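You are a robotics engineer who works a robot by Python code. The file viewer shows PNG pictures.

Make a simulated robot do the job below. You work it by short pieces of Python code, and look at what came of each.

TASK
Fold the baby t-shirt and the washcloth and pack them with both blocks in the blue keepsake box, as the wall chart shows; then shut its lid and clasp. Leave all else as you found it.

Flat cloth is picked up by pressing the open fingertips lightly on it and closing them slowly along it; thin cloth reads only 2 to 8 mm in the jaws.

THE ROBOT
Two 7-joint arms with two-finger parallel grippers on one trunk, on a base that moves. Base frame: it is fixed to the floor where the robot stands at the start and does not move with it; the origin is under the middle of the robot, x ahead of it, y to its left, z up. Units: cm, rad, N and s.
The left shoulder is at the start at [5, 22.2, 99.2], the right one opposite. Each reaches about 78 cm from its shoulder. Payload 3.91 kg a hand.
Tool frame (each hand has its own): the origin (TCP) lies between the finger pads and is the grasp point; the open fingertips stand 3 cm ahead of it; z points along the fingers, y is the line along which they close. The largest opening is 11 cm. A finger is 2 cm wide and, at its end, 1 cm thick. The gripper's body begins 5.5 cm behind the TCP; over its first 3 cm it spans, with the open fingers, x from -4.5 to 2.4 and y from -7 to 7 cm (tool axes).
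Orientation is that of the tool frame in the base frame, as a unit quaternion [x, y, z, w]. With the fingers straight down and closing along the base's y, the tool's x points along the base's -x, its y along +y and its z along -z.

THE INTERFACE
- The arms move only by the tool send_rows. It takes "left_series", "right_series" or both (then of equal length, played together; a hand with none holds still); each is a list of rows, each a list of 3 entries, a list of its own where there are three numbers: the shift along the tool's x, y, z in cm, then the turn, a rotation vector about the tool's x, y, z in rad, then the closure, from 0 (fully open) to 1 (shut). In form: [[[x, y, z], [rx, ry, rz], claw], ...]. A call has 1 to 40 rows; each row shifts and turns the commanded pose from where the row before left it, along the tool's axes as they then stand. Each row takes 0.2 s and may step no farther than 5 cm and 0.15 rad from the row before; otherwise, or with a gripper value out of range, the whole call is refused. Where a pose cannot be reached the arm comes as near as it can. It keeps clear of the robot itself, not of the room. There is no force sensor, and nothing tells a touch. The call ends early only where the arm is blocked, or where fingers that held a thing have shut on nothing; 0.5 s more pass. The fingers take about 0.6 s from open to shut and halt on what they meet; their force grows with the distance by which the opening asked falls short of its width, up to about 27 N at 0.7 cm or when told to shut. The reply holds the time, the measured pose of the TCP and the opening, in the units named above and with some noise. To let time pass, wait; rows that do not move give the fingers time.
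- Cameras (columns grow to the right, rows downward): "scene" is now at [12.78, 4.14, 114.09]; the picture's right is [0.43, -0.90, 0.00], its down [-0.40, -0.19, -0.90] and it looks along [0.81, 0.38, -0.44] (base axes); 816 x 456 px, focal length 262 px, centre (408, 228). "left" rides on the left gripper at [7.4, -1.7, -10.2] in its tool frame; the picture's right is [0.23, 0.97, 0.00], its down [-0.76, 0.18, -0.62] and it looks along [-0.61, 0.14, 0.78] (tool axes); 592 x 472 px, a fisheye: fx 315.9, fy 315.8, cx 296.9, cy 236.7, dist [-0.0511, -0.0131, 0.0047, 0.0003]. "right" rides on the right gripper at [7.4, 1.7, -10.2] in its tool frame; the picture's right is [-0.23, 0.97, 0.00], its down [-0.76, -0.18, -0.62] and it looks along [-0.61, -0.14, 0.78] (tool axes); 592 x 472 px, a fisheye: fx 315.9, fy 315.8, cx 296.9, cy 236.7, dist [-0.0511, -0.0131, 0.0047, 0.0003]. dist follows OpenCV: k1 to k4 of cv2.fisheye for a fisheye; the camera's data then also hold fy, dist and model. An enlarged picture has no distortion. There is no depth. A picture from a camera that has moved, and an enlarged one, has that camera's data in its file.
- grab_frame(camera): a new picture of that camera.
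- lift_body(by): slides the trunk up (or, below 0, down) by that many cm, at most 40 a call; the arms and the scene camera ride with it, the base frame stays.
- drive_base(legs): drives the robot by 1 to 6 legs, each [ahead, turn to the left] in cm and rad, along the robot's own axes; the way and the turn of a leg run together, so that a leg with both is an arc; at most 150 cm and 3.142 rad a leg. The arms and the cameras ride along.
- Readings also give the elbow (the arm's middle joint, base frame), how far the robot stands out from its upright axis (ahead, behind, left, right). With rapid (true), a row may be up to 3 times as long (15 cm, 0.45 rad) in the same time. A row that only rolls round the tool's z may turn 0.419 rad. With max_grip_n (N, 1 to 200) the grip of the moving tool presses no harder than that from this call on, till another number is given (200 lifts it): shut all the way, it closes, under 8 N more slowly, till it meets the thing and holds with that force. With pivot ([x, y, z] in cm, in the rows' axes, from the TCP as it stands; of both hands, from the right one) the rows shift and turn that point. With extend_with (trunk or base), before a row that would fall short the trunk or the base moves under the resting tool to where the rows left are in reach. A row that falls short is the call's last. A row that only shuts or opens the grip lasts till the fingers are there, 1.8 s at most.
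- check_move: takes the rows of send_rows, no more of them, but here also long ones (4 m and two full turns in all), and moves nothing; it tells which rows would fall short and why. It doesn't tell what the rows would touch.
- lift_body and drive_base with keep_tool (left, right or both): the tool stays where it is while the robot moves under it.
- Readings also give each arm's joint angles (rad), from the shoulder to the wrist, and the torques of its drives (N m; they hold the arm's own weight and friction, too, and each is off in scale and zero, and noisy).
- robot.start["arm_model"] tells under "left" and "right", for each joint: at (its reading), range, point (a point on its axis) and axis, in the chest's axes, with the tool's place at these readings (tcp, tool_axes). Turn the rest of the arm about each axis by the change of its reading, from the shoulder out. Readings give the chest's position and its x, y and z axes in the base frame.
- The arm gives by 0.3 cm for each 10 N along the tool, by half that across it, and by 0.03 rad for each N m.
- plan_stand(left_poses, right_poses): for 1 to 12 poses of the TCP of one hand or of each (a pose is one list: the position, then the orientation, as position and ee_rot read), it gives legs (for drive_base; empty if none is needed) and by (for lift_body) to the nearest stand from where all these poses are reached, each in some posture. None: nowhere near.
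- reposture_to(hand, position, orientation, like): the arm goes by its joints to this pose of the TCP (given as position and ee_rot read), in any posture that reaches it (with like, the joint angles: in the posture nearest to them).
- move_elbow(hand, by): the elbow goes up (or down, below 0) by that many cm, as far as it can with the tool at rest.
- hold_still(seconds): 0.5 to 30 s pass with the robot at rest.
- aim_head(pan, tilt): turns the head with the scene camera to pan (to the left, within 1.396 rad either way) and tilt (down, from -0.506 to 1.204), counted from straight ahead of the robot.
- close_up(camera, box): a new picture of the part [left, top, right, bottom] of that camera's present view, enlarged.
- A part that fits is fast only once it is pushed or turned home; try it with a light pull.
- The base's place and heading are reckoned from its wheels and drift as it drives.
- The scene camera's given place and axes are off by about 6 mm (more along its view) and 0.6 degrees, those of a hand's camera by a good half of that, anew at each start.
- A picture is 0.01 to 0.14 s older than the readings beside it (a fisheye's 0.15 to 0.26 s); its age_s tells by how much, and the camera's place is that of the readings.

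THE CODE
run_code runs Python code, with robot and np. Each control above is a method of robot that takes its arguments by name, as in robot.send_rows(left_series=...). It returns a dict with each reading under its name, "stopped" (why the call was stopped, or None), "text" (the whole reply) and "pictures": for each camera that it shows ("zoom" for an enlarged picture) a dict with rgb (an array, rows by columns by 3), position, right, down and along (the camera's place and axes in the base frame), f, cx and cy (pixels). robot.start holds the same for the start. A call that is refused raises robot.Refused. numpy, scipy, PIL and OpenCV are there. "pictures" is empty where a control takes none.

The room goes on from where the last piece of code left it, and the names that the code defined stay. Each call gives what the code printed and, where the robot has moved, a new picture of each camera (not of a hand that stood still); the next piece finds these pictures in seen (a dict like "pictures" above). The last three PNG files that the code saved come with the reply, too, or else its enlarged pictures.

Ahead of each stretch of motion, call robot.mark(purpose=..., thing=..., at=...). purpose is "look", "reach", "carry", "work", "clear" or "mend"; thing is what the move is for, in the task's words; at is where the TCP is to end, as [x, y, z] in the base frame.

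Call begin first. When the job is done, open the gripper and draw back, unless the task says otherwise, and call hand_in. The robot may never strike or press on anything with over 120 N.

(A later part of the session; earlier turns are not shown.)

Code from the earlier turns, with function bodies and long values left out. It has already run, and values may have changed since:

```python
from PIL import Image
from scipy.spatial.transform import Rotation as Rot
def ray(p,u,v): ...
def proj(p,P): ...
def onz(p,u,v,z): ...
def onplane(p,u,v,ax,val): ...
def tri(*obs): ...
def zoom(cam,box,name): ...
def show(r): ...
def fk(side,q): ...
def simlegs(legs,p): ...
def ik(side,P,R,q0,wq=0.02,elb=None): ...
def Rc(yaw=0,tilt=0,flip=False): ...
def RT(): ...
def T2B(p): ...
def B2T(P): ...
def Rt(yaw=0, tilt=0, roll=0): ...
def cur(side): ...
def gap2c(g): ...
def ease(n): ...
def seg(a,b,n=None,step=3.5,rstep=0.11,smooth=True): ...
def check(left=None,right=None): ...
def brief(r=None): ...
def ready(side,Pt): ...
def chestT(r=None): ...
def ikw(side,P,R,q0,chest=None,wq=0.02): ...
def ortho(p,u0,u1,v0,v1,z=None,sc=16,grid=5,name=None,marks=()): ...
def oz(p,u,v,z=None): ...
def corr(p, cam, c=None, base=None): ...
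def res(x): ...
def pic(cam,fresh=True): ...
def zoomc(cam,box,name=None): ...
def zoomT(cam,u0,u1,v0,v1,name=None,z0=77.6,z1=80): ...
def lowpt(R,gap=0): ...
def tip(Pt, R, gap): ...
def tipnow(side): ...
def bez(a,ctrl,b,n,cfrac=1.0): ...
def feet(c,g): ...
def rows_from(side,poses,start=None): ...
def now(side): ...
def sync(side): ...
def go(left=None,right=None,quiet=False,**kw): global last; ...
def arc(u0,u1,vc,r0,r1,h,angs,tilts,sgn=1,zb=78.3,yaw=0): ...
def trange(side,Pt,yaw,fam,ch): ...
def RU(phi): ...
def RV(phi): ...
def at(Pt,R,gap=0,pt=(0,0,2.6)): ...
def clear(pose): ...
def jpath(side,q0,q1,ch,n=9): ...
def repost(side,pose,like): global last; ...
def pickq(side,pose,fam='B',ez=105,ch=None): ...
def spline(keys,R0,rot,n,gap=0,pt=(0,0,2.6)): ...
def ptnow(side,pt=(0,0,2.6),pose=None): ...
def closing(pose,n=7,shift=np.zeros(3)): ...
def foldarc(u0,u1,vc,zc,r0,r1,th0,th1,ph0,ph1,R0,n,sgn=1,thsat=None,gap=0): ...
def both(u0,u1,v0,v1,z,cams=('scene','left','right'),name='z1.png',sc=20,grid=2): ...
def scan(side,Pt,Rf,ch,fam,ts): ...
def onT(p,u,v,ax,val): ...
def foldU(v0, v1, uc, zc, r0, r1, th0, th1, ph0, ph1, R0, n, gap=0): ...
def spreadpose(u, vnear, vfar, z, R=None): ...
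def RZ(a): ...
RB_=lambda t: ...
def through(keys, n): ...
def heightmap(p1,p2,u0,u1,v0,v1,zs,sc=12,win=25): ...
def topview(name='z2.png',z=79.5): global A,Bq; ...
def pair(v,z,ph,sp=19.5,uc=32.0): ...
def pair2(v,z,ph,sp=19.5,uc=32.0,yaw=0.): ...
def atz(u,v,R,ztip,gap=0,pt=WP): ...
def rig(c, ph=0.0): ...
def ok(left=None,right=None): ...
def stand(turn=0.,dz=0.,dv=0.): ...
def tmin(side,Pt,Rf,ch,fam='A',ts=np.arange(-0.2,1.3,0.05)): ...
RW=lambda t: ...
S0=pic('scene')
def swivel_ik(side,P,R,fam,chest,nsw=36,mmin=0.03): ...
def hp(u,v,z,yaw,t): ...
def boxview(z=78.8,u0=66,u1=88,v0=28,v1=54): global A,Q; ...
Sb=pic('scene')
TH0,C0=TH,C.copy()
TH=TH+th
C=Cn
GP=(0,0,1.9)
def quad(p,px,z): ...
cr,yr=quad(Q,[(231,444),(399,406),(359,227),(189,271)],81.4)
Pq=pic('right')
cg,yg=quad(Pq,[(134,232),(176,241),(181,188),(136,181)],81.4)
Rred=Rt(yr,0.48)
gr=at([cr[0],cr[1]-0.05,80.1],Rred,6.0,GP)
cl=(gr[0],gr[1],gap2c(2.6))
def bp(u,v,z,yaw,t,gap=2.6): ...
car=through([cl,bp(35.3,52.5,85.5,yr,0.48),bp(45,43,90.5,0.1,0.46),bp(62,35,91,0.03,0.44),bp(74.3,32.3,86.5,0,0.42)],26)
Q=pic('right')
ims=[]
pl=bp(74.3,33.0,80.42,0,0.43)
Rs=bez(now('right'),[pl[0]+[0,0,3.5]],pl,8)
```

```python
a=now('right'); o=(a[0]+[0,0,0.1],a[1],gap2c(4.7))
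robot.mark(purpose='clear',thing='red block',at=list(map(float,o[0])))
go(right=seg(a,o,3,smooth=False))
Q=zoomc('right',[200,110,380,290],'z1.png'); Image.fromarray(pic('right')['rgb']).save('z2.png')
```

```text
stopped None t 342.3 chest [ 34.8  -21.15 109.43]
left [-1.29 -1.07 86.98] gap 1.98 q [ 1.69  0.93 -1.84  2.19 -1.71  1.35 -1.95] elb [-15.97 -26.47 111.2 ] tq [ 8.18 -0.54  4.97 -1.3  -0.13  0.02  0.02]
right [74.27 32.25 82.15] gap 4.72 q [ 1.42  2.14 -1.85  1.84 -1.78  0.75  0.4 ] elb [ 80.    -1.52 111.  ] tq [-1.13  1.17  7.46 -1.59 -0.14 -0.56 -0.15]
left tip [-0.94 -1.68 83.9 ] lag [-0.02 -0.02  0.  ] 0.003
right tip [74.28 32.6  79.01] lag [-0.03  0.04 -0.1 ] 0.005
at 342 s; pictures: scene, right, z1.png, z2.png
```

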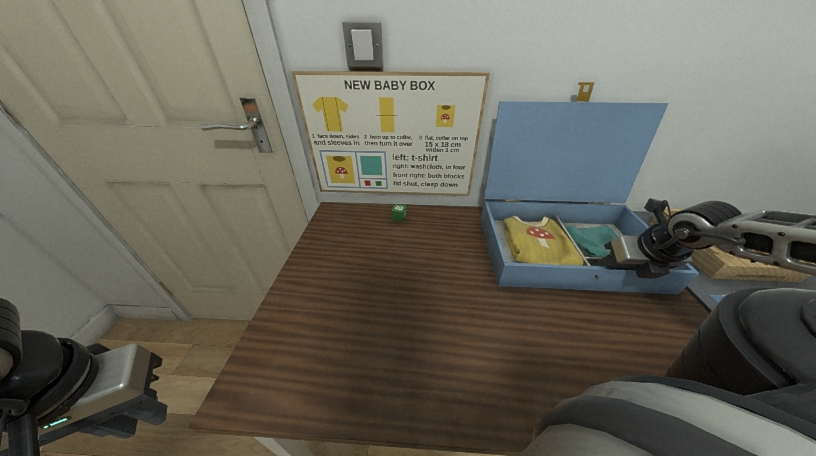

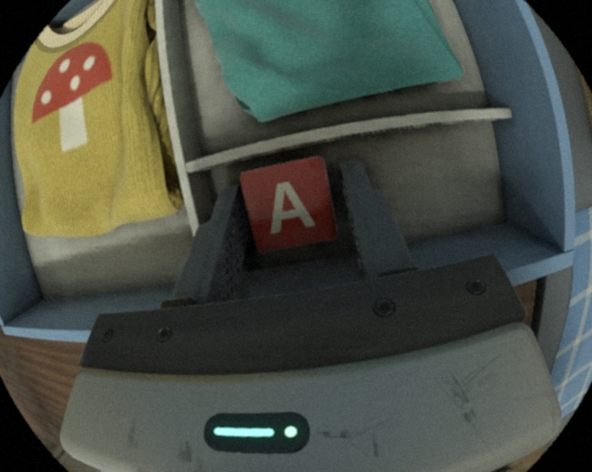

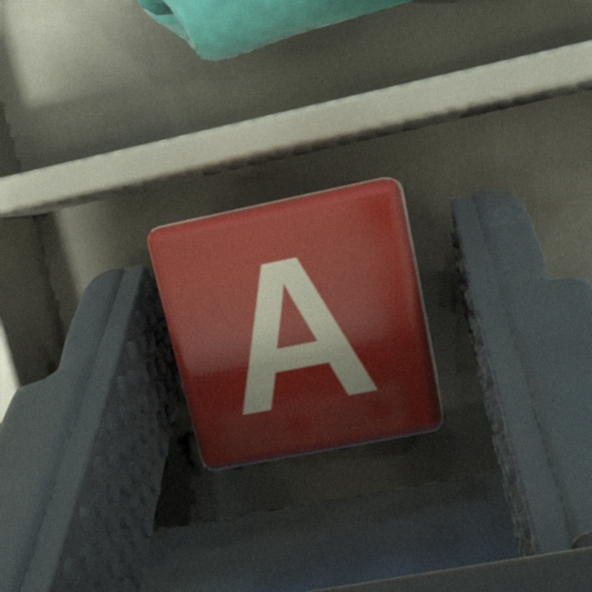

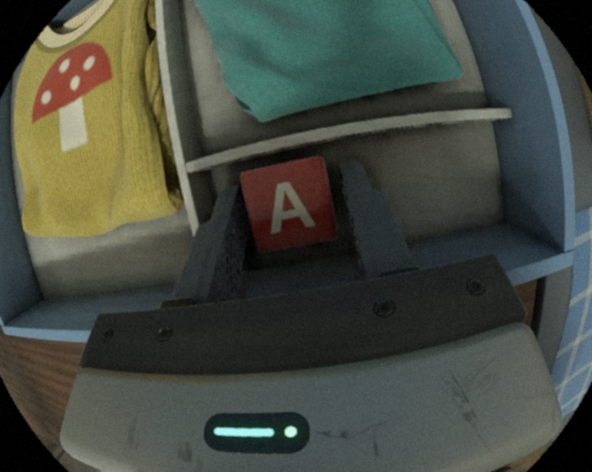

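```python
Rg=Rt(yg,0.44); gg=at([cg[0],cg[1]-0.05,80.1],Rg,6.0,GP); pre=(gg[0]-Rg[:,2]*4.5,Rg,gg[2])
a=now('right')
Rs=through([a,bp(74.2,33.1,86.5,0,0.43,4.7),bp(64,35,90,-0.04,0.43,5.2),bp(42,41.5,89.5,-0.15,0.44,6.0),pre],28)
print(max(np.linalg.norm(r_[0]) for r_ in rows_from('right',Rs)))
if ok(right=Rs+[gg]):
    robot.mark(purpose='reach',thing='green block',at=list(map(float,gg[0])))
    go(right=Rs)
    Q=zoomc('right',[200,60,380,240],'z1.png')
```

```text
2.9434441054006837
every row is in reach
stopped None t 348.4 chest [ 34.81 -21.16 109.49]
left [-1.28 -1.07 86.98] gap 1.98 q [ 1.69  0.93 -1.84  2.19 -1.71  1.35 -1.95] elb [-15.97 -26.47 111.2 ] tq [ 8.36 -0.58  5.12 -1.39 -0.1   0.   -0.01]
right [25.05 50.29 85.8 ] gap 5.9 q [ 1.39  0.51 -1.44  0.89 -2.14  1.36  1.25] elb [ 45.98  24.63 105.  ] tq [20.54  0.99  5.47 -0.24 -0.49 -0.28 -0.08]
left tip [-0.93 -1.68 83.9 ] lag [-0.01 -0.02  0.  ] 0.003
right tip [25.13 50.64 82.66] lag [ 0.03  0.15 -0.09] 0.005
at 348 s; pictures: scene, right, z1.png
```

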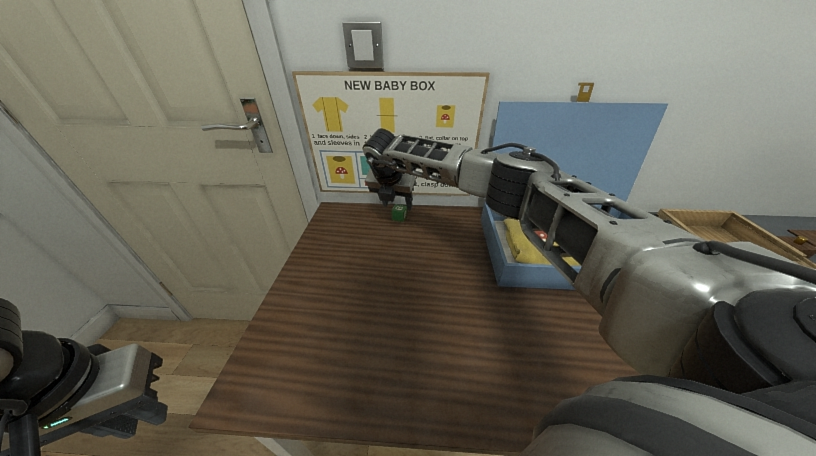

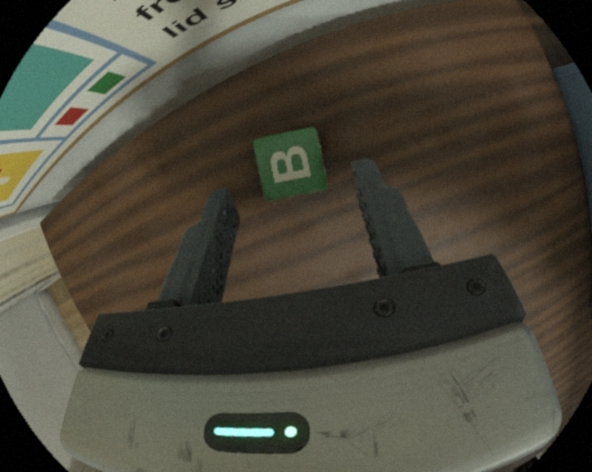

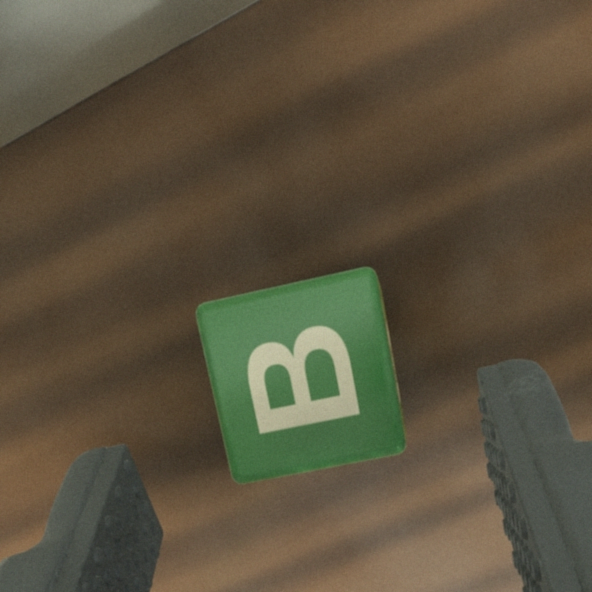

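```python
cg,yg=quad(Q,[(234,486),(408,453),(375,265),(194,305)],81.4)
Rg=Rt(yg,0.44); gg=at([cg[0],cg[1]-0.12,80.15],Rg,6.0,GP)
Rs=seg(now('right'),gg,4); cl=(gg[0],gg[1],gap2c(2.6)); Rs+=seg(gg,cl,4,smooth=False)+[cl]
car=through([cl,bp(26.5,50.5,85.5,yg,0.44),bp(42,41.5,90.5,-0.13,0.44),bp(66,34,91,-0.03,0.44),bp(80.6,32.6,87,0,0.44)],28)
robot.mark(purpose='reach',thing='green block',at=list(map(float,gg[0])))
r=go(right=Rs)
if 3.2<r['right_finger_gap']<3.6 and ok(right=car+[bp(80.6,33,80.7,0,0.44)]):
    robot.mark(purpose='carry',thing='green block',at=list(map(float,car[-1][0])))
    go(right=car)
    Q=pic('right'); ims=[]
    for z in (84.2,80.5):
        ortho(Q,66,88,26,40,z=z,sc=26,grid=1,name='/tmp/t.bmp'); ims.append(np.array(Image.open('/tmp/t.bmp')))
    Image.fromarray(np.vstack(ims)).save('z3.png')
```

```text
[25.55 52.79 81.4 ] -0.234 [np.float64(3.41), np.float64(3.43), np.float64(3.41), np.float64(3.43)]
stopped None t 356.0 chest [ 34.8  -21.16 109.49]
left [-1.29 -1.07 86.97] gap 1.98 q [ 1.69  0.93 -1.84  2.19 -1.71  1.35 -1.95] elb [-15.97 -26.47 111.2 ] tq [ 8.47 -0.75  5.06 -1.3  -0.14  0.02  0.03]
right [25.31 51.94 81.81] gap 3.42 q [ 1.34  0.43 -1.44  0.68 -2.14  1.24  1.19] elb [ 43.57  23.88 103.4 ] tq [21.56  0.89  4.21 -0.57 -0.37 -0.23 -0.18]
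left tip [-0.94 -1.68 83.89] lag [-0.02 -0.02 -0.01] 0.003
right tip [25.39 52.3  78.67] lag [-0.05  0.06 -0.06] 0.005
every row is in reach
stopped None t 362.0 chest [ 34.81 -21.15 109.51]
left [-1.28 -1.07 86.97] gap 1.98 q [ 1.69  0.93 -1.84  2.19 -1.71  1.35 -1.95] elb [-15.97 -26.47 111.2 ] tq [ 8.59 -0.95  4.92 -1.31 -0.15  0.03  0.02]
right [80.58 31.91 88.67] gap 3.42 q [ 1.47  2.24 -1.67  1.71 -1.57  0.95  0.08] elb [ 80.17  -4.64 111.  ] tq [-2.91  1.12  8.6  -1.28 -0.09 -0.65 -0.13]
left tip [-0.93 -1.68 83.89] lag [-0.01 -0.02 -0.01] 0.003
right tip [80.59 32.29 85.53] lag [-0.02  0.12 -0.05] 0.008
at 362 s; pictures: scene, right, z3.png
```

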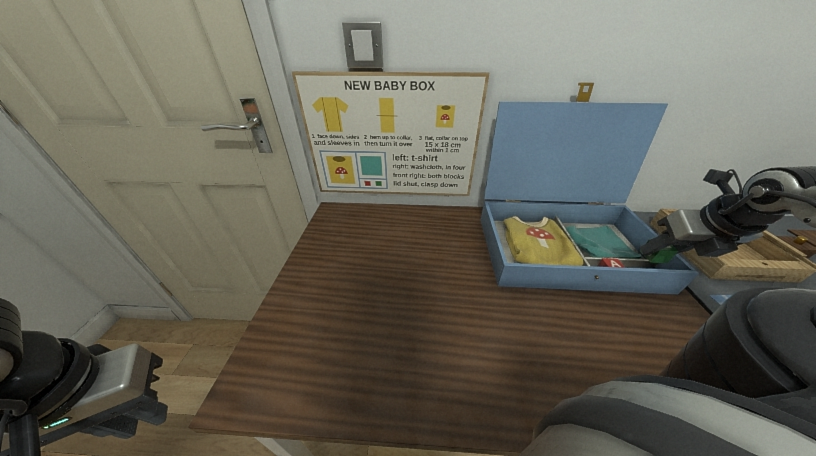

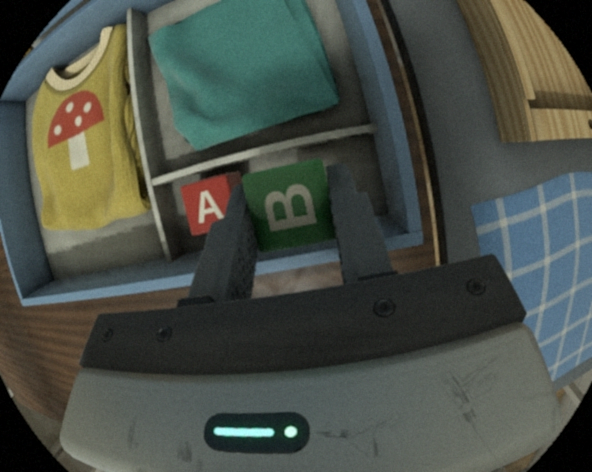

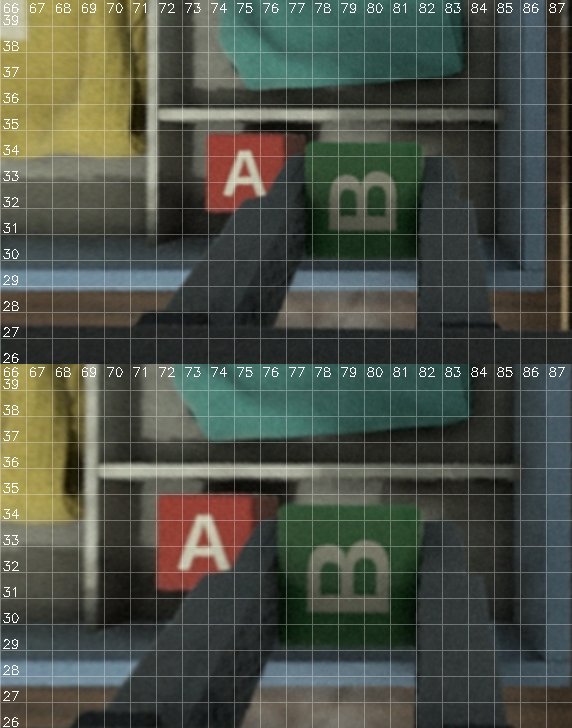

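```python
pl=bp(80.6,32.95,80.72,0,0.44)
Rs=bez(now('right'),[pl[0]+[0,0,3.5]],pl,8)
robot.mark(purpose='carry',thing='green block',at=list(map(float,pl[0])))
r=go(right=Rs)
o=(pl[0],pl[1],gap2c(4.6))
robot.mark(purpose='clear',thing='green block',at=list(map(float,o[0])))
go(right=seg(pl,o,3,smooth=False),quiet=True)
H1=zoomT('scene',62,74,56,60,'z1.png',106,115)
H2=zoomT('scene',46,89,27,60,'z2.png',78,114)
H3=zoomT('scene',63,73,27,29,'z3.png',79,85)
```

```text
stopped None t 363.9 chest [ 34.79 -21.16 109.85]
left [-1.29 -1.08 86.97] gap 1.98 q [ 1.68  0.93 -1.84  2.18 -1.72  1.34 -1.95] elb [-15.99 -26.37 111.4 ] tq [ 8.75 -0.45  5.07 -1.3  -0.18  0.01  0.04]
right [80.58 32.25 82.43] gap 3.42 q [ 1.55  2.18 -1.9   1.64 -1.62  0.78  0.08] elb [ 80.05  -2.94 109.5 ] tq [-2.57  0.25  8.27 -1.21 -0.09 -0.64 -0.16]
left tip [-0.94 -1.69 83.89] lag [-0.01 -0.03 -0.01] 0.003
right tip [80.59 32.62 79.29] lag [-0.02  0.11 -0.01] 0.004
at 365 s; pictures: scene, right, z1.png, z2.png, z3.png
```

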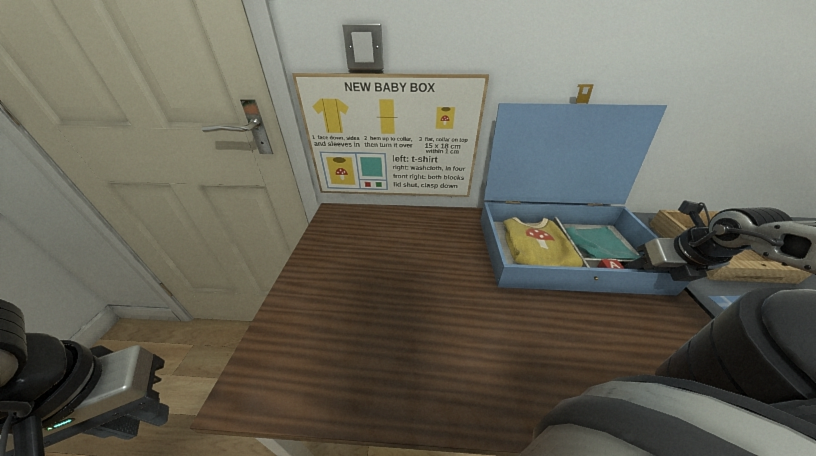

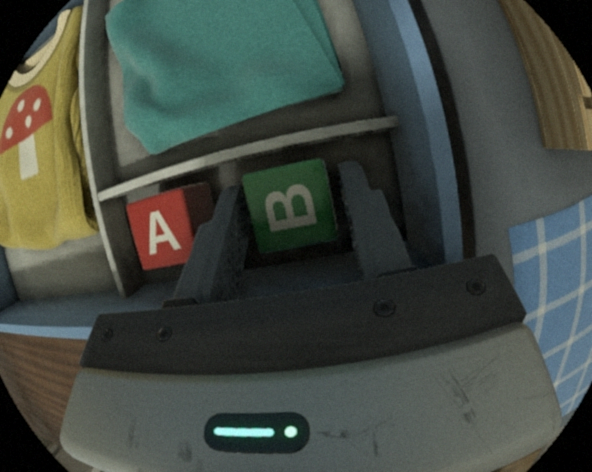

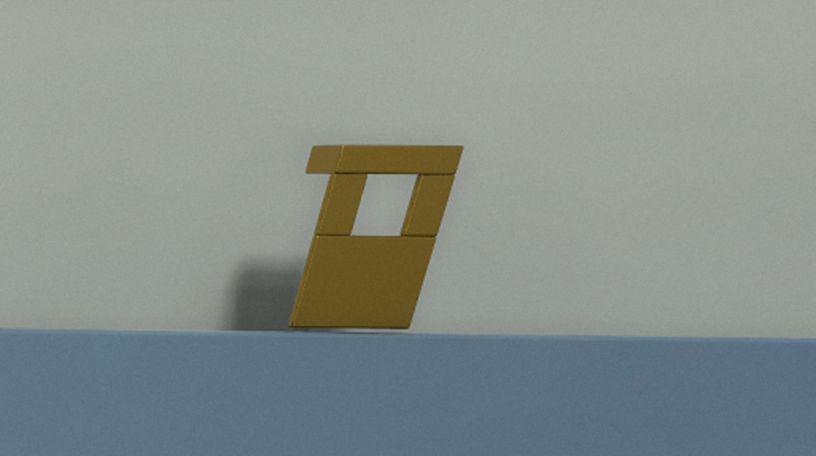

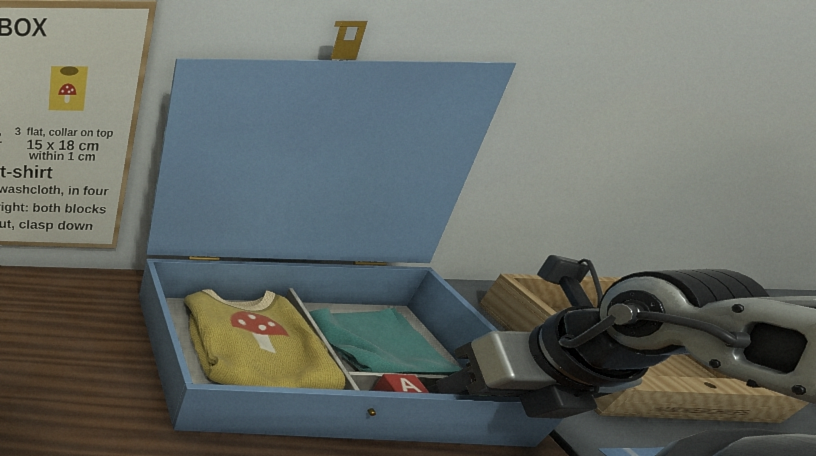

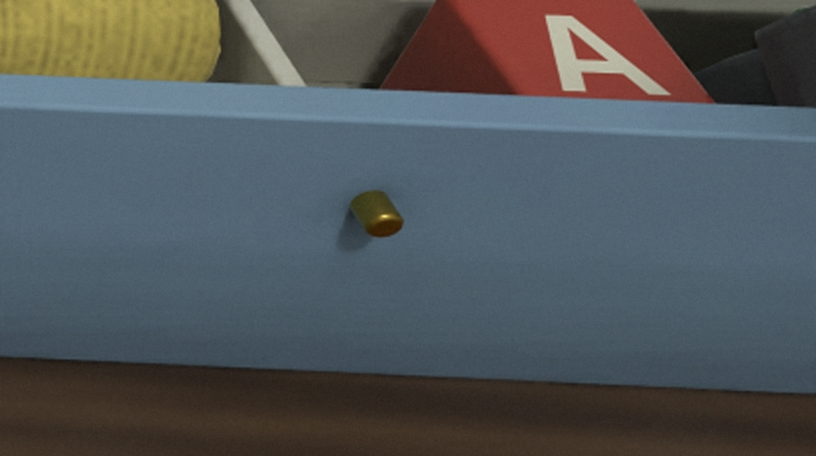

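```python
print('top right',onT(H2,516,63,0,86.5),'hinge right',onT(H2,431,262,0,86.5),'top left',onT(H2,176,59,0,49.1))
def oldpic(p):
    Q_=Rot.from_euler('z',TH-TH0).as_matrix(); q=dict(p)
    q['position']=Q_@(np.array(p['position'])-C0)+C
    for k in('right','down','along'): q[k]=Q_@np.array(p[k])
    return q
Sb2,S02=oldpic(Sb),oldpic(S0)
for a_,b_,c_ in (((516,63),(431.5,87.5),(636,77.5)),((176,59),(295,104),(475,77))):
    X,e=tri((H2,*a_),(Sb2,*b_),(S02,*c_)); print(B2T(X),e)
RLd=lambda t: RU(t)@Rt(-np.pi/2,0,0)
ap=at([60,51.5,110.5],RLd(0.68),3.2,(0,0,3))
a=now('right')
Rs=through([a,bp(80.5,33.1,86.5,0,0.44,4.6),at([75,37,96],RU(0.5)@Rt(-0.5,0,0),4.0,(0,0,3)),at([65,45,107],RU(0.62)@Rt(-1.25,0,0),3.4,(0,0,3)),ap],26)
print(max(np.linalg.norm(r_[1]) for r_ in rows_from('right',Rs)))
if ok(right=Rs):
    robot.mark(purpose='reach',thing='lid of the keepsake box',at=list(map(float,ap[0])))
    go(right=Rs[:10],quiet=True)
    Qt=pic('right'); Zt=zoomT('scene',48,88,28,54,'z2.png',78,84)
    ims=[]
    for p in (Zt,Qt): ortho(p,48,88,27,54,z=80.2,sc=20,grid=2,name='/tmp/t.bmp'); ims.append(np.array(Image.open('/tmp/t.bmp')))
    Image.fromarray(np.vstack(ims)).save('z3.png'); print(B2T(Qt['position']))
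    rest=Rs[10:]
```

```text
top right [ 86.5   57.39 108.39] hinge right [86.5  53.15 84.73] top left [ 49.1   57.67 108.43]
[ 85.71  56.35 108.71] [0.1, 0.18, 0.08]
[ 49.24  57.76 108.51] [0.16, 0.3, 0.14]
0.1045276309714169
every row is in reach
[ 80.43  35.68 109.28]
at 368 s; pictures: scene, right, z2.png, z3.png
```

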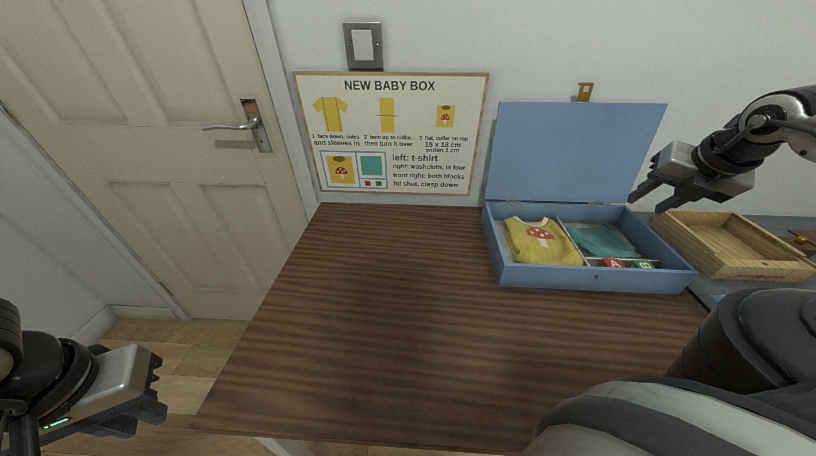

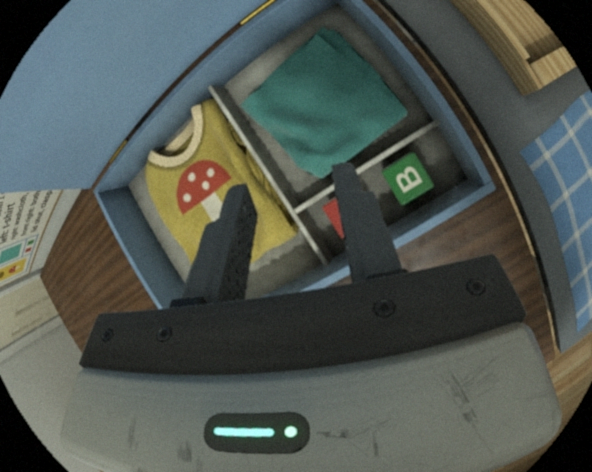

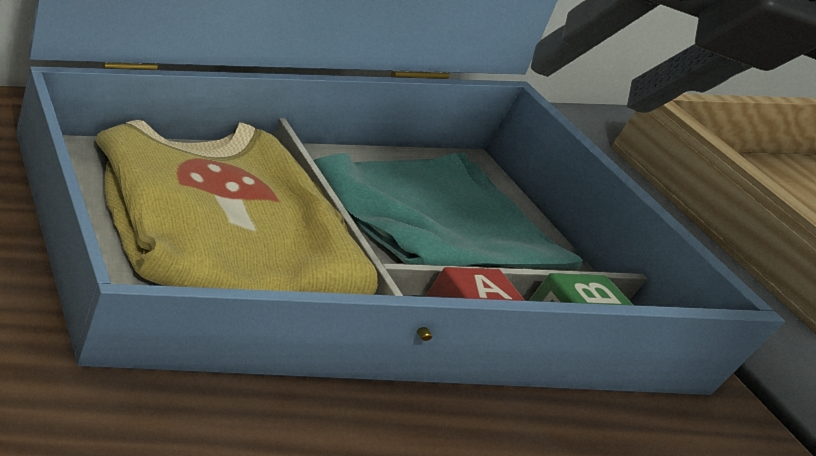

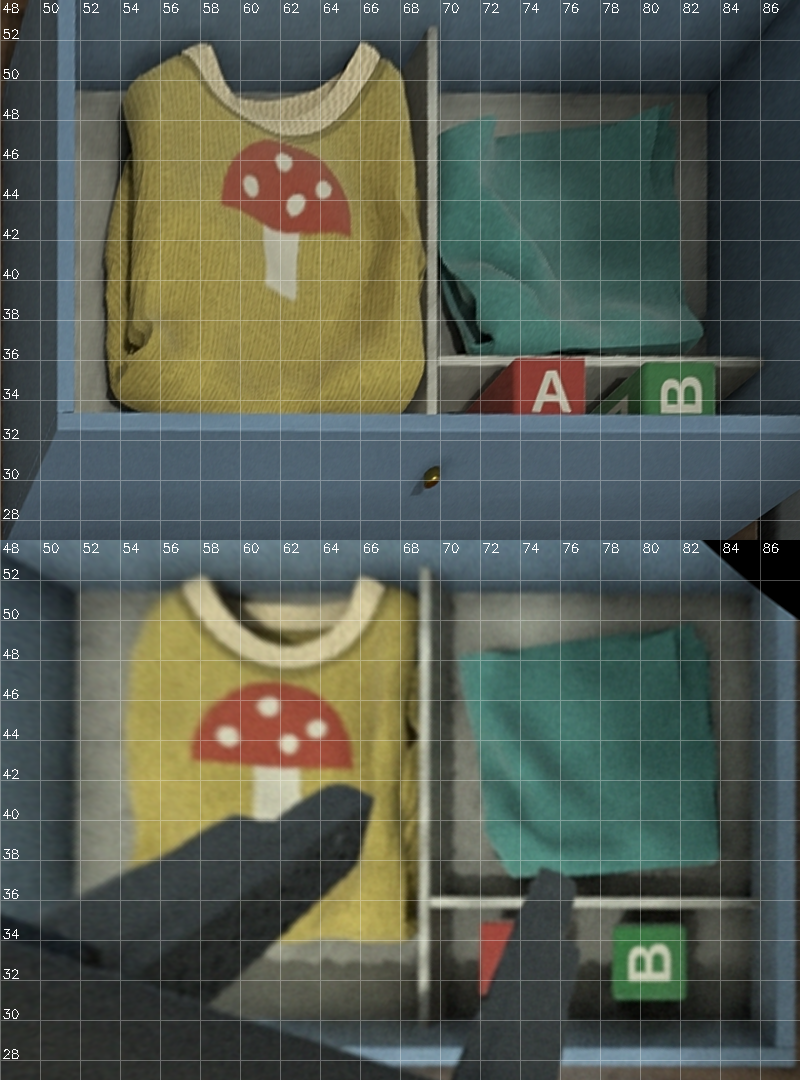

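```python
go(right=rest)
Q=pic('right'); Qz=zoomc('right',[120,0,420,260],'z1.png')
H1=zoomT('scene',52,74,54,60,'z2.png',102,115)
```

```text
stopped None t 371.3 chest [ 34.81 -21.16 109.75]
left [-1.3  -1.07 86.96] gap 1.98 q [ 1.68  0.93 -1.84  2.18 -1.72  1.34 -1.95] elb [-15.99 -26.37 111.3 ] tq [ 8.7  -1.06  5.02 -1.23 -0.05  0.07  0.  ]
right [ 59.99  49.72 112.77] gap 3.35 q [ 1.45  1.41 -0.79  1.43 -2.05  1.62  2.01] elb [ 70.72  17.31 110.4 ] tq [ 9.22  1.47  6.54  0.02 -0.15 -0.83 -0.11]
left tip [-0.95 -1.68 83.88] lag [-0.03 -0.03 -0.02] 0.003
right tip [ 60.01  51.6  110.43] lag [-0.01  0.1  -0.06] 0.004
at 371 s; pictures: scene, right, z1.png, z2.png
```

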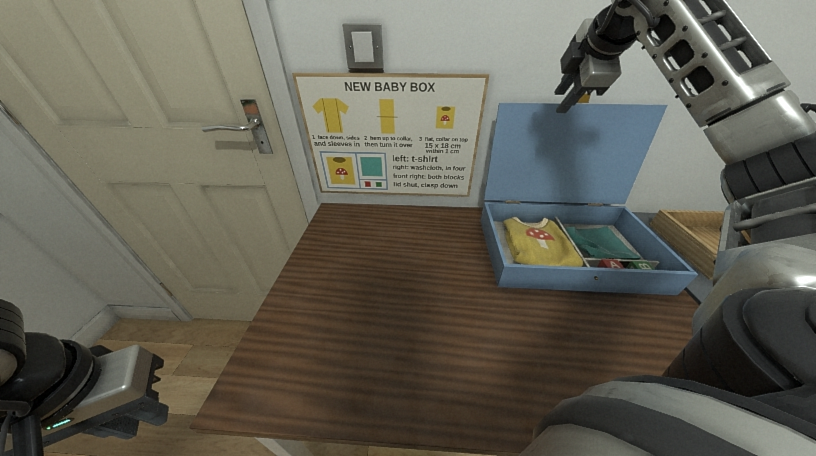

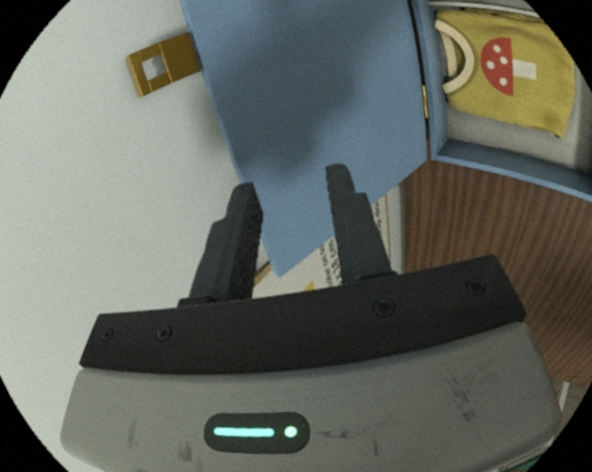

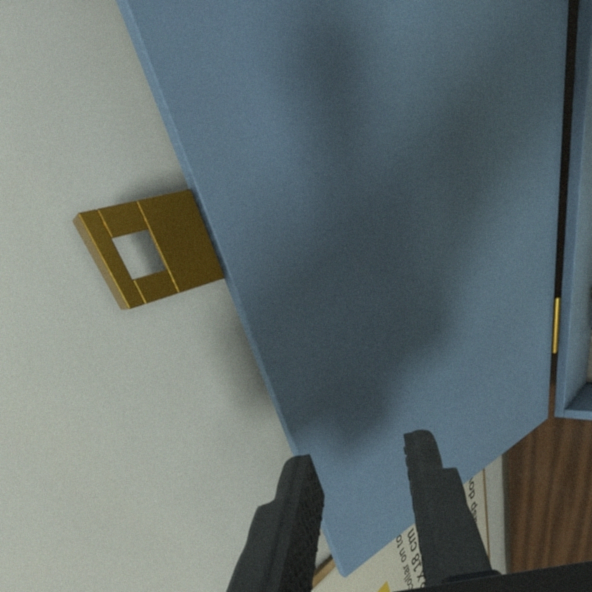

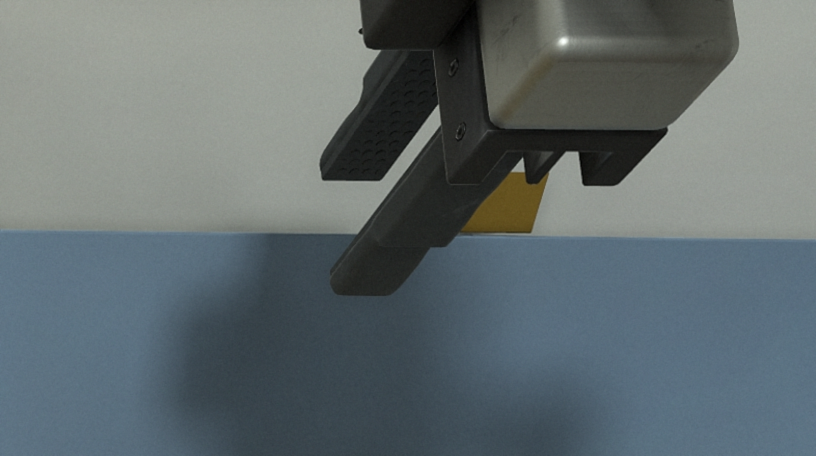

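```python
for nm,a_,b_ in (('lid TL',(346,577),(176,59)),('hasp TR',(79,213),(367,21)),('hasp TL',(130,308),(341,21)),('lid hinge L',(548,420),(147,256)),('hinge pin L end',(555,353),(189,258)),('rim back left',(556,418),(146,262))):
    X,e=tri((Qz,*a_),(H2,*b_)); print(nm,B2T(X),e)
for px in ((128,0),(231,277),(300,455)): print('edge inner',onT(Qz,*px,2,108.45))
for px in ((116,0),(224,280),(292,455)): print('edge outer',onT(Qz,*px,2,108.3))
Hh=zoomc('right',[115,20,215,110],'z1.png')
```

```text
lid TL [ 49.12  57.87 108.46] [0.08, 0.08]
hasp TR [ 69.28  58.67 112.38] [0.12, 0.12]
hasp TL [ 66.54  58.74 112.36] [0.12, 0.12]
lid hinge L [49.01 53.41 84.54] [0.29, 0.29]
hinge pin L end [54.78 53.27 84.36] [0.15, 0.15]
rim back left [48.92 52.94 83.86] [0.29, 0.29]
edge inner [ 73.46  57.9  108.45]
edge inner [ 66.42  58.04 108.45]
edge inner [ 58.27  57.95 108.45]
edge outer [ 73.75  58.71 108.3 ]
edge outer [ 66.36  58.82 108.3 ]
edge outer [ 58.03  58.89 108.3 ]
at 371 s; pictures: z1.png
```

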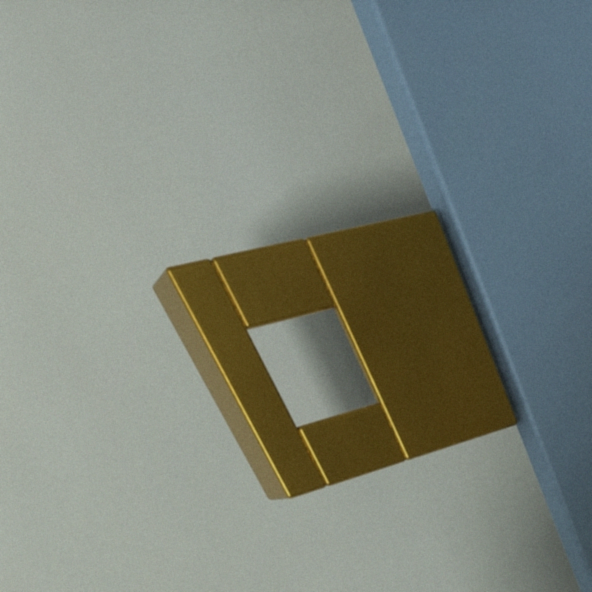

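```python
Hl=np.array([53.2,84.25]); Ll=24.65; th0=np.radians(101.1); tau=0.7; UL=60.0
def lidpose(th,t,s,g,m=0.,back=0.):
    e=np.array([-np.cos(th),np.sin(th)]); n=np.array([-np.sin(th),-np.cos(th)]); f=np.array([np.sin(t),-np.cos(t)]); w=np.array([np.cos(t),np.sin(t)])
    E=Hl+Ll*e; rel=t-(np.pi/2-th)
    F=(E-s*e if rel>=0 else E+s*f)+m*n
    c=F+w*g/2-back*f
    return at([UL,c[0],c[1]],RLd(t),g,(0,0,3))
p1=lidpose(th0,0.55,3.3,4.0,0.35); p0=lidpose(th0,0.56,3.3,4.0,0.35,back=3.5)
Rs=through([now('right'),p0,p1],9)
ths=np.radians(101.1-(101.1-6)*ease(26))
arc=[]
for th_ in ths:
    d=np.degrees(th_); t=np.interp(d,[0,30,60,90,101.1],[1.15,1.0,0.82,0.6,0.55]); s=np.interp(d,[0,30,60,101],[1.9,2.2,2.6,3.3]); rel=t-(np.pi/2-th_)
    m=np.interp(d,[85,101],[0,0.35])
    g=(tau*np.cos(rel)+s*np.sin(rel)+m*np.cos(rel) if rel>0 else s*np.tan(-rel)+tau/np.cos(rel))+0.6
    arc.append(lidpose(th_,t,s,max(g,2.2),m))
print([round((1-p[2])*11,1) for p in arc]); print(ptnow('right',(0,0,3),arc[-1]),clear(arc[-1]))
if ok(right=Rs+arc):
    robot.mark(purpose='reach',thing='lid of the keepsake box',at=list(map(float,p1[0])))
    go(right=Rs)
    Qz=zoomc('right',[190,100,400,300],'z1.png'); H1=zoomT('scene',52,74,54,60,'z2.png',102,115)
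```

```text
[3.5, 3.4, 3.2, 3.1, 2.9, 2.7, 2.6, 2.5, 2.4, 2.2, 2.2, 2.2, 2.2, 2.2, 2.2, 2.2, 2.2, 2.2, 2.2, 2.2, 2.2, 2.2, 2.2, 2.2, 2.2, 2.2]
[60.   30.93 86.96] (np.float64(85.1), np.float64(84.4))
right hand would fall short: row 29, 30, 32 (row 29: joint 4 at its end (1 is at the shoulder); short by 1.3 cm and 0.017 rad; another posture of the arm reaches the last pose; with extend_with the robot looks for a place from which the rows are in reach)
at 371 s; pictures: scene
```

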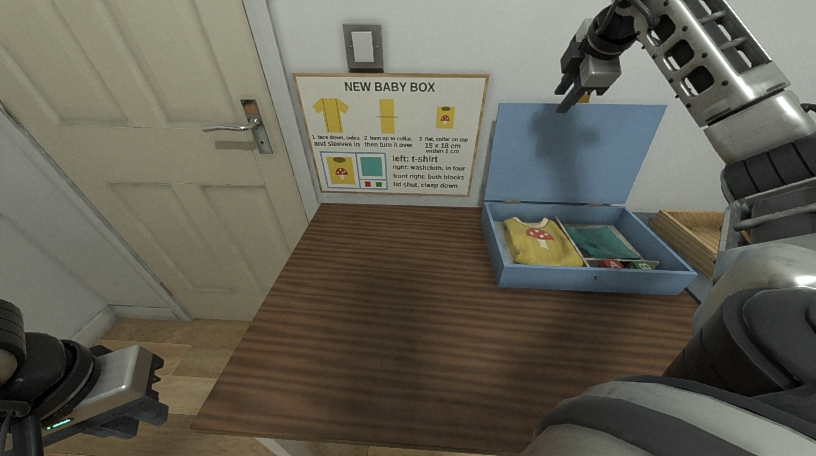

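```python
def lidpose(th,t,s,g,m=0.,back=0.,be=0.):
    e=np.array([-np.cos(th),np.sin(th)]); n=np.array([-np.sin(th),-np.cos(th)]); f=np.array([np.sin(t),-np.cos(t)]); w=np.array([np.cos(t),np.sin(t)])
    E=Hl+Ll*e; rel=t-(np.pi/2-th)
    F=(E-s*e if rel>=0 else E+s*f)+m*n
    c=F+w*g/2-back*f
    R=RLd(t)@Rot.from_euler('y',-be).as_matrix()
    return at([UL,c[0],c[1]],R,g,(-np.tanh(be*15)*0.9,0,3))
print(RT().T@lidpose(0.1,1.0,2,2,be=0.3)[1])
def arcp(d):
    th_=np.radians(d); t=np.interp(d,[0,30,60,90,101.1],[1.02,0.92,0.78,0.6,0.55]); s=np.interp(d,[0,30,60,101],[1.9,2.2,2.6,3.3]); rel=t-(np.pi/2-th_)
    m=np.interp(d,[85,101],[0,0.35]); be=np.interp(d,[30,75],[0.27,0])
    g=(tau*np.cos(rel)+s*np.sin(rel)+m*np.cos(rel) if rel>0 else s*np.tan(-rel)+tau/np.cos(rel))+0.6
    P,R,c=lidpose(th_,t,s,max(g,2.3),m,be=be)
    return (P+RT()@[0.85*np.tanh(be*15)*-1,0,0],R,c)
arc=[arcp(d) for d in 101.1-(101.1-7)*ease(26)]
print([round(ptnow('right',(0,0,3),p)[0],1) for p in arc]); print(ptnow('right',(0,0,3),arc[-1]),clear(arc[-1]))
if ok(right=Rs+arc):
    robot.mark(purpose='reach',thing='lid of the keepsake box',at=list(map(float,p1[0])))
    go(right=Rs)
    Qz=zoomc('right',[190,100,400,300],'z1.png'); H1=zoomT('scene',52,74,54,60,'z2.png',102,115)
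```

```text
[[ 0.96  0.   -0.3 ]
 [ 0.25 -0.54  0.8 ]
 [-0.16 -0.84 -0.52]]
[np.float64(60.0), np.float64(60.0), np.float64(60.0), np.float64(60.0), np.float64(60.0), np.float64(60.0), np.float64(60.0), np.float64(60.0), np.float64(60.0), np.float64(60.0), np.float64(60.0), np.float64(60.0), np.float64(60.0), np.float64(60.0), np.float64(60.0), np.float64(60.0), np.float64(60.0), np.float64(60.0), np.float64(60.0), np.float64(60.0), np.float64(60.0), np.float64(60.0), np.float64(60.0), np.float64(60.0), np.float64(60.0), np.float64(60.0)]
[60.02 31.22 87.03] (np.float64(85.1), np.float64(85.3))
every row is in reach
stopped None t 373.5 chest [ 34.79 -21.16 109.74]
left [-1.3  -1.07 86.97] gap 1.98 q [ 1.68  0.93 -1.84  2.18 -1.71  1.34 -1.95] elb [-15.99 -26.37 111.4 ] tq [ 8.44 -0.65  5.07 -1.28 -0.1   0.03  0.03]
right [ 60.01  57.14 108.76] gap 4.03 q [ 1.56  1.11 -0.83  0.88 -2.21  1.57  1.75] elb [ 63.73  22.12 110.9 ] tq [13.38  0.27  4.84  1.99  0.01 -0.71 -0.15]
left tip [-0.95 -1.68 83.89] lag [-0.03 -0.03 -0.01] 0.003
right tip [ 60.    58.72 106.21] lag [ 0.01  0.04 -0.11] 0.006
at 373 s; pictures: scene, right, z1.png, z2.png
```

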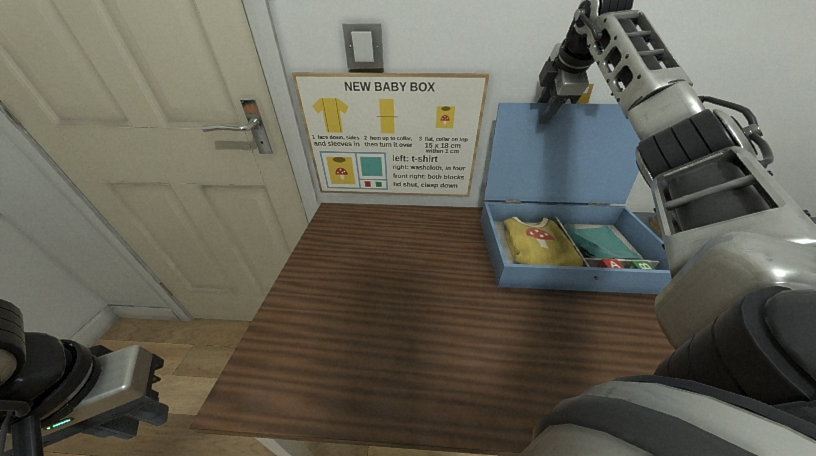

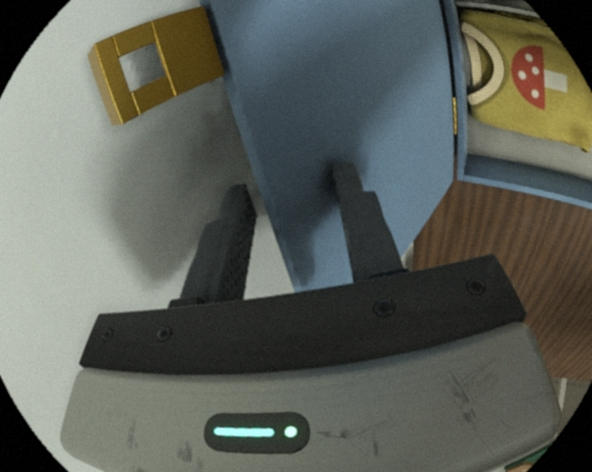

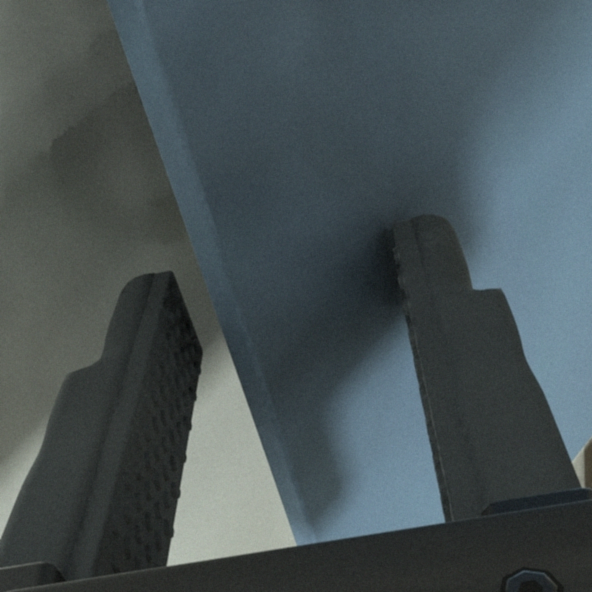

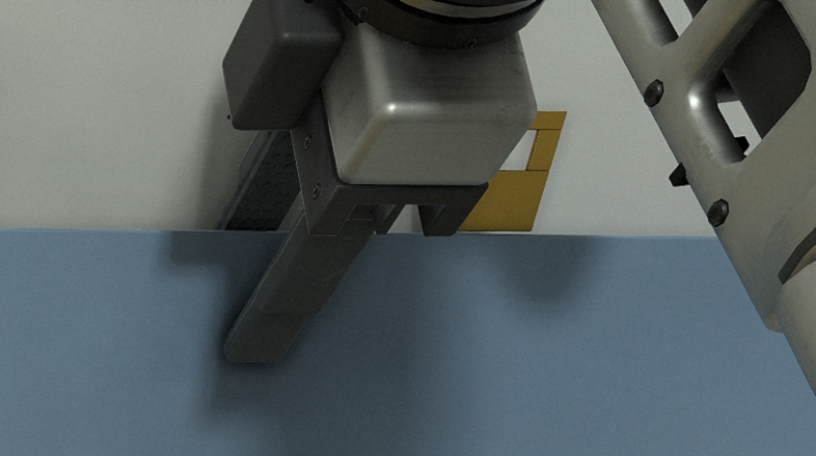

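```python
arc1=[arcp(d) for d in 101.1-(101.1-68)*ease(11)]
robot.mark(purpose='work',thing='lid of the keepsake box',at=list(map(float,arc[-1][0])))
go(right=arc1)
Qz=zoomc('right',[190,100,400,300],'z1.png'); H2b=zoomT('scene',46,89,27,60,'z2.png',78,114)
```

```text
stopped None t 376.1 chest [ 34.79 -21.16 109.55]
left [-1.29 -1.08 86.97] gap 1.98 q [ 1.69  0.93 -1.84  2.19 -1.71  1.35 -1.95] elb [-15.97 -26.47 111.2 ] tq [ 8.07 -0.71  4.89 -1.35 -0.12  0.02  0.03]
right [ 60.16  43.93 107.46] gap 2.23 q [ 1.26  1.77 -0.92  1.82 -1.84  1.29  2.23] elb [ 76.82   9.08 112.  ] tq [ 6.05  2.79  8.61 -1.99 -0.45 -0.69 -0.13]
left tip [-0.94 -1.69 83.89] lag [-0.01 -0.03 -0.01] 0.003
right tip [ 61.03  45.96 105.2 ] lag [ 0.    0.07 -0.09] 0.002
at 376 s; pictures: scene, right, z1.png, z2.png
```

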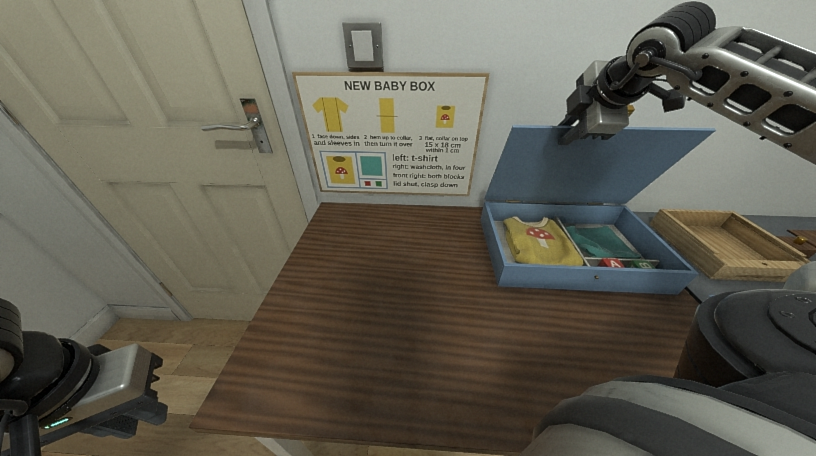

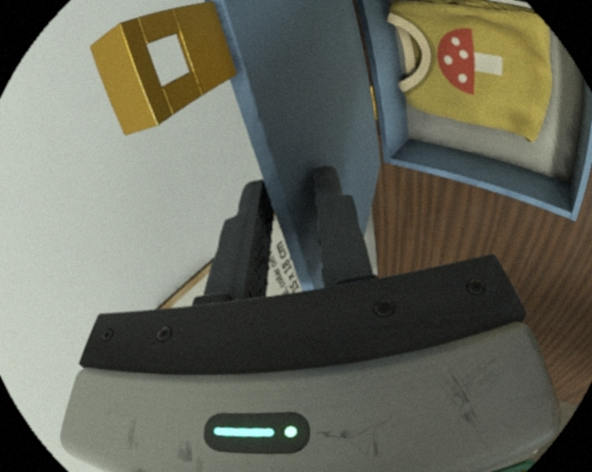

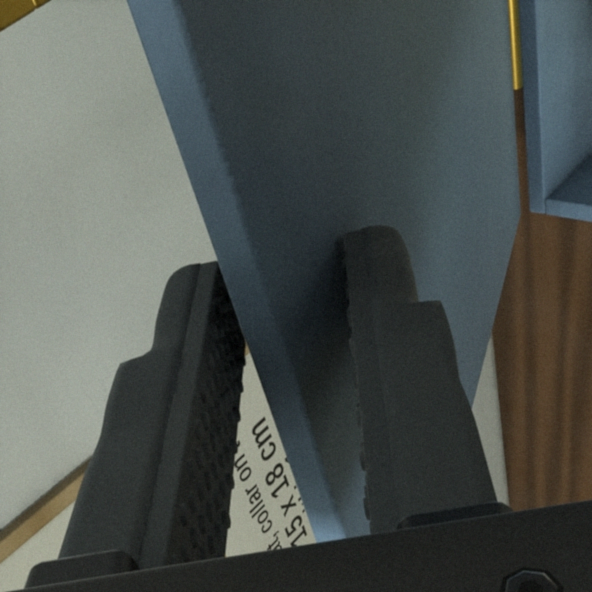

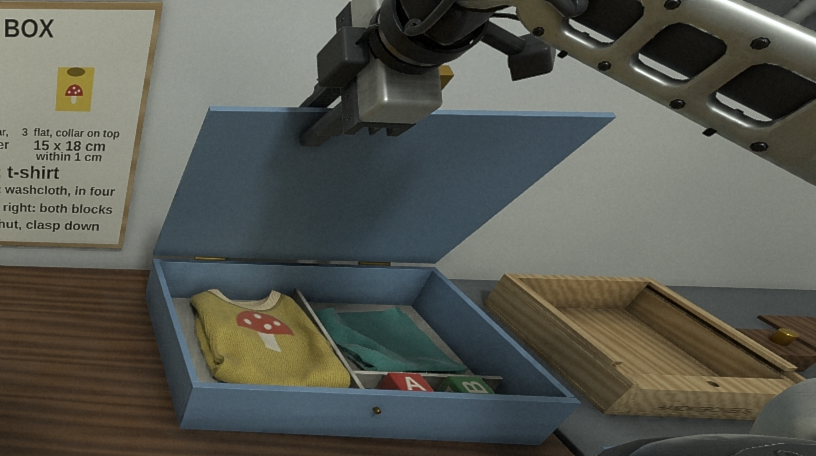

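```python
arc2=[arcp(d) for d in 68-(68-7)*ease(18)]
if ok(right=arc2):
    go(right=arc2)
    Qz=zoomc('right',[190,100,400,300],'z1.png'); H2b=zoomT('scene',48,76,22,34,'z2.png',78,92)
```

```text
every row is in reach
stopped None t 380.2 chest [ 34.79 -21.17 109.55]
left [-1.29 -1.08 86.97] gap 1.98 q [ 1.69  0.93 -1.84  2.19 -1.71  1.35 -1.95] elb [-15.97 -26.47 111.2 ] tq [ 8.24 -1.11  4.93 -1.25 -0.15  0.02  0.  ]
right [60.74 28.85 88.48] gap 2.27 q [ 1.72  2.47 -2.09  2.35 -2.48  0.41  2.35] elb [ 79.05 -11.26 105.1 ] tq [-2.34 -1.53  7.45  0.8  -0.23 -1.34 -0.17]
left tip [-0.94 -1.69 83.89] lag [-0.01 -0.03 -0.01] 0.003
right tip [60.9  31.5  86.75] lag [-0.08  0.06 -0.12] 0.006
at 380 s; pictures: scene, right, z1.png, z2.png
```

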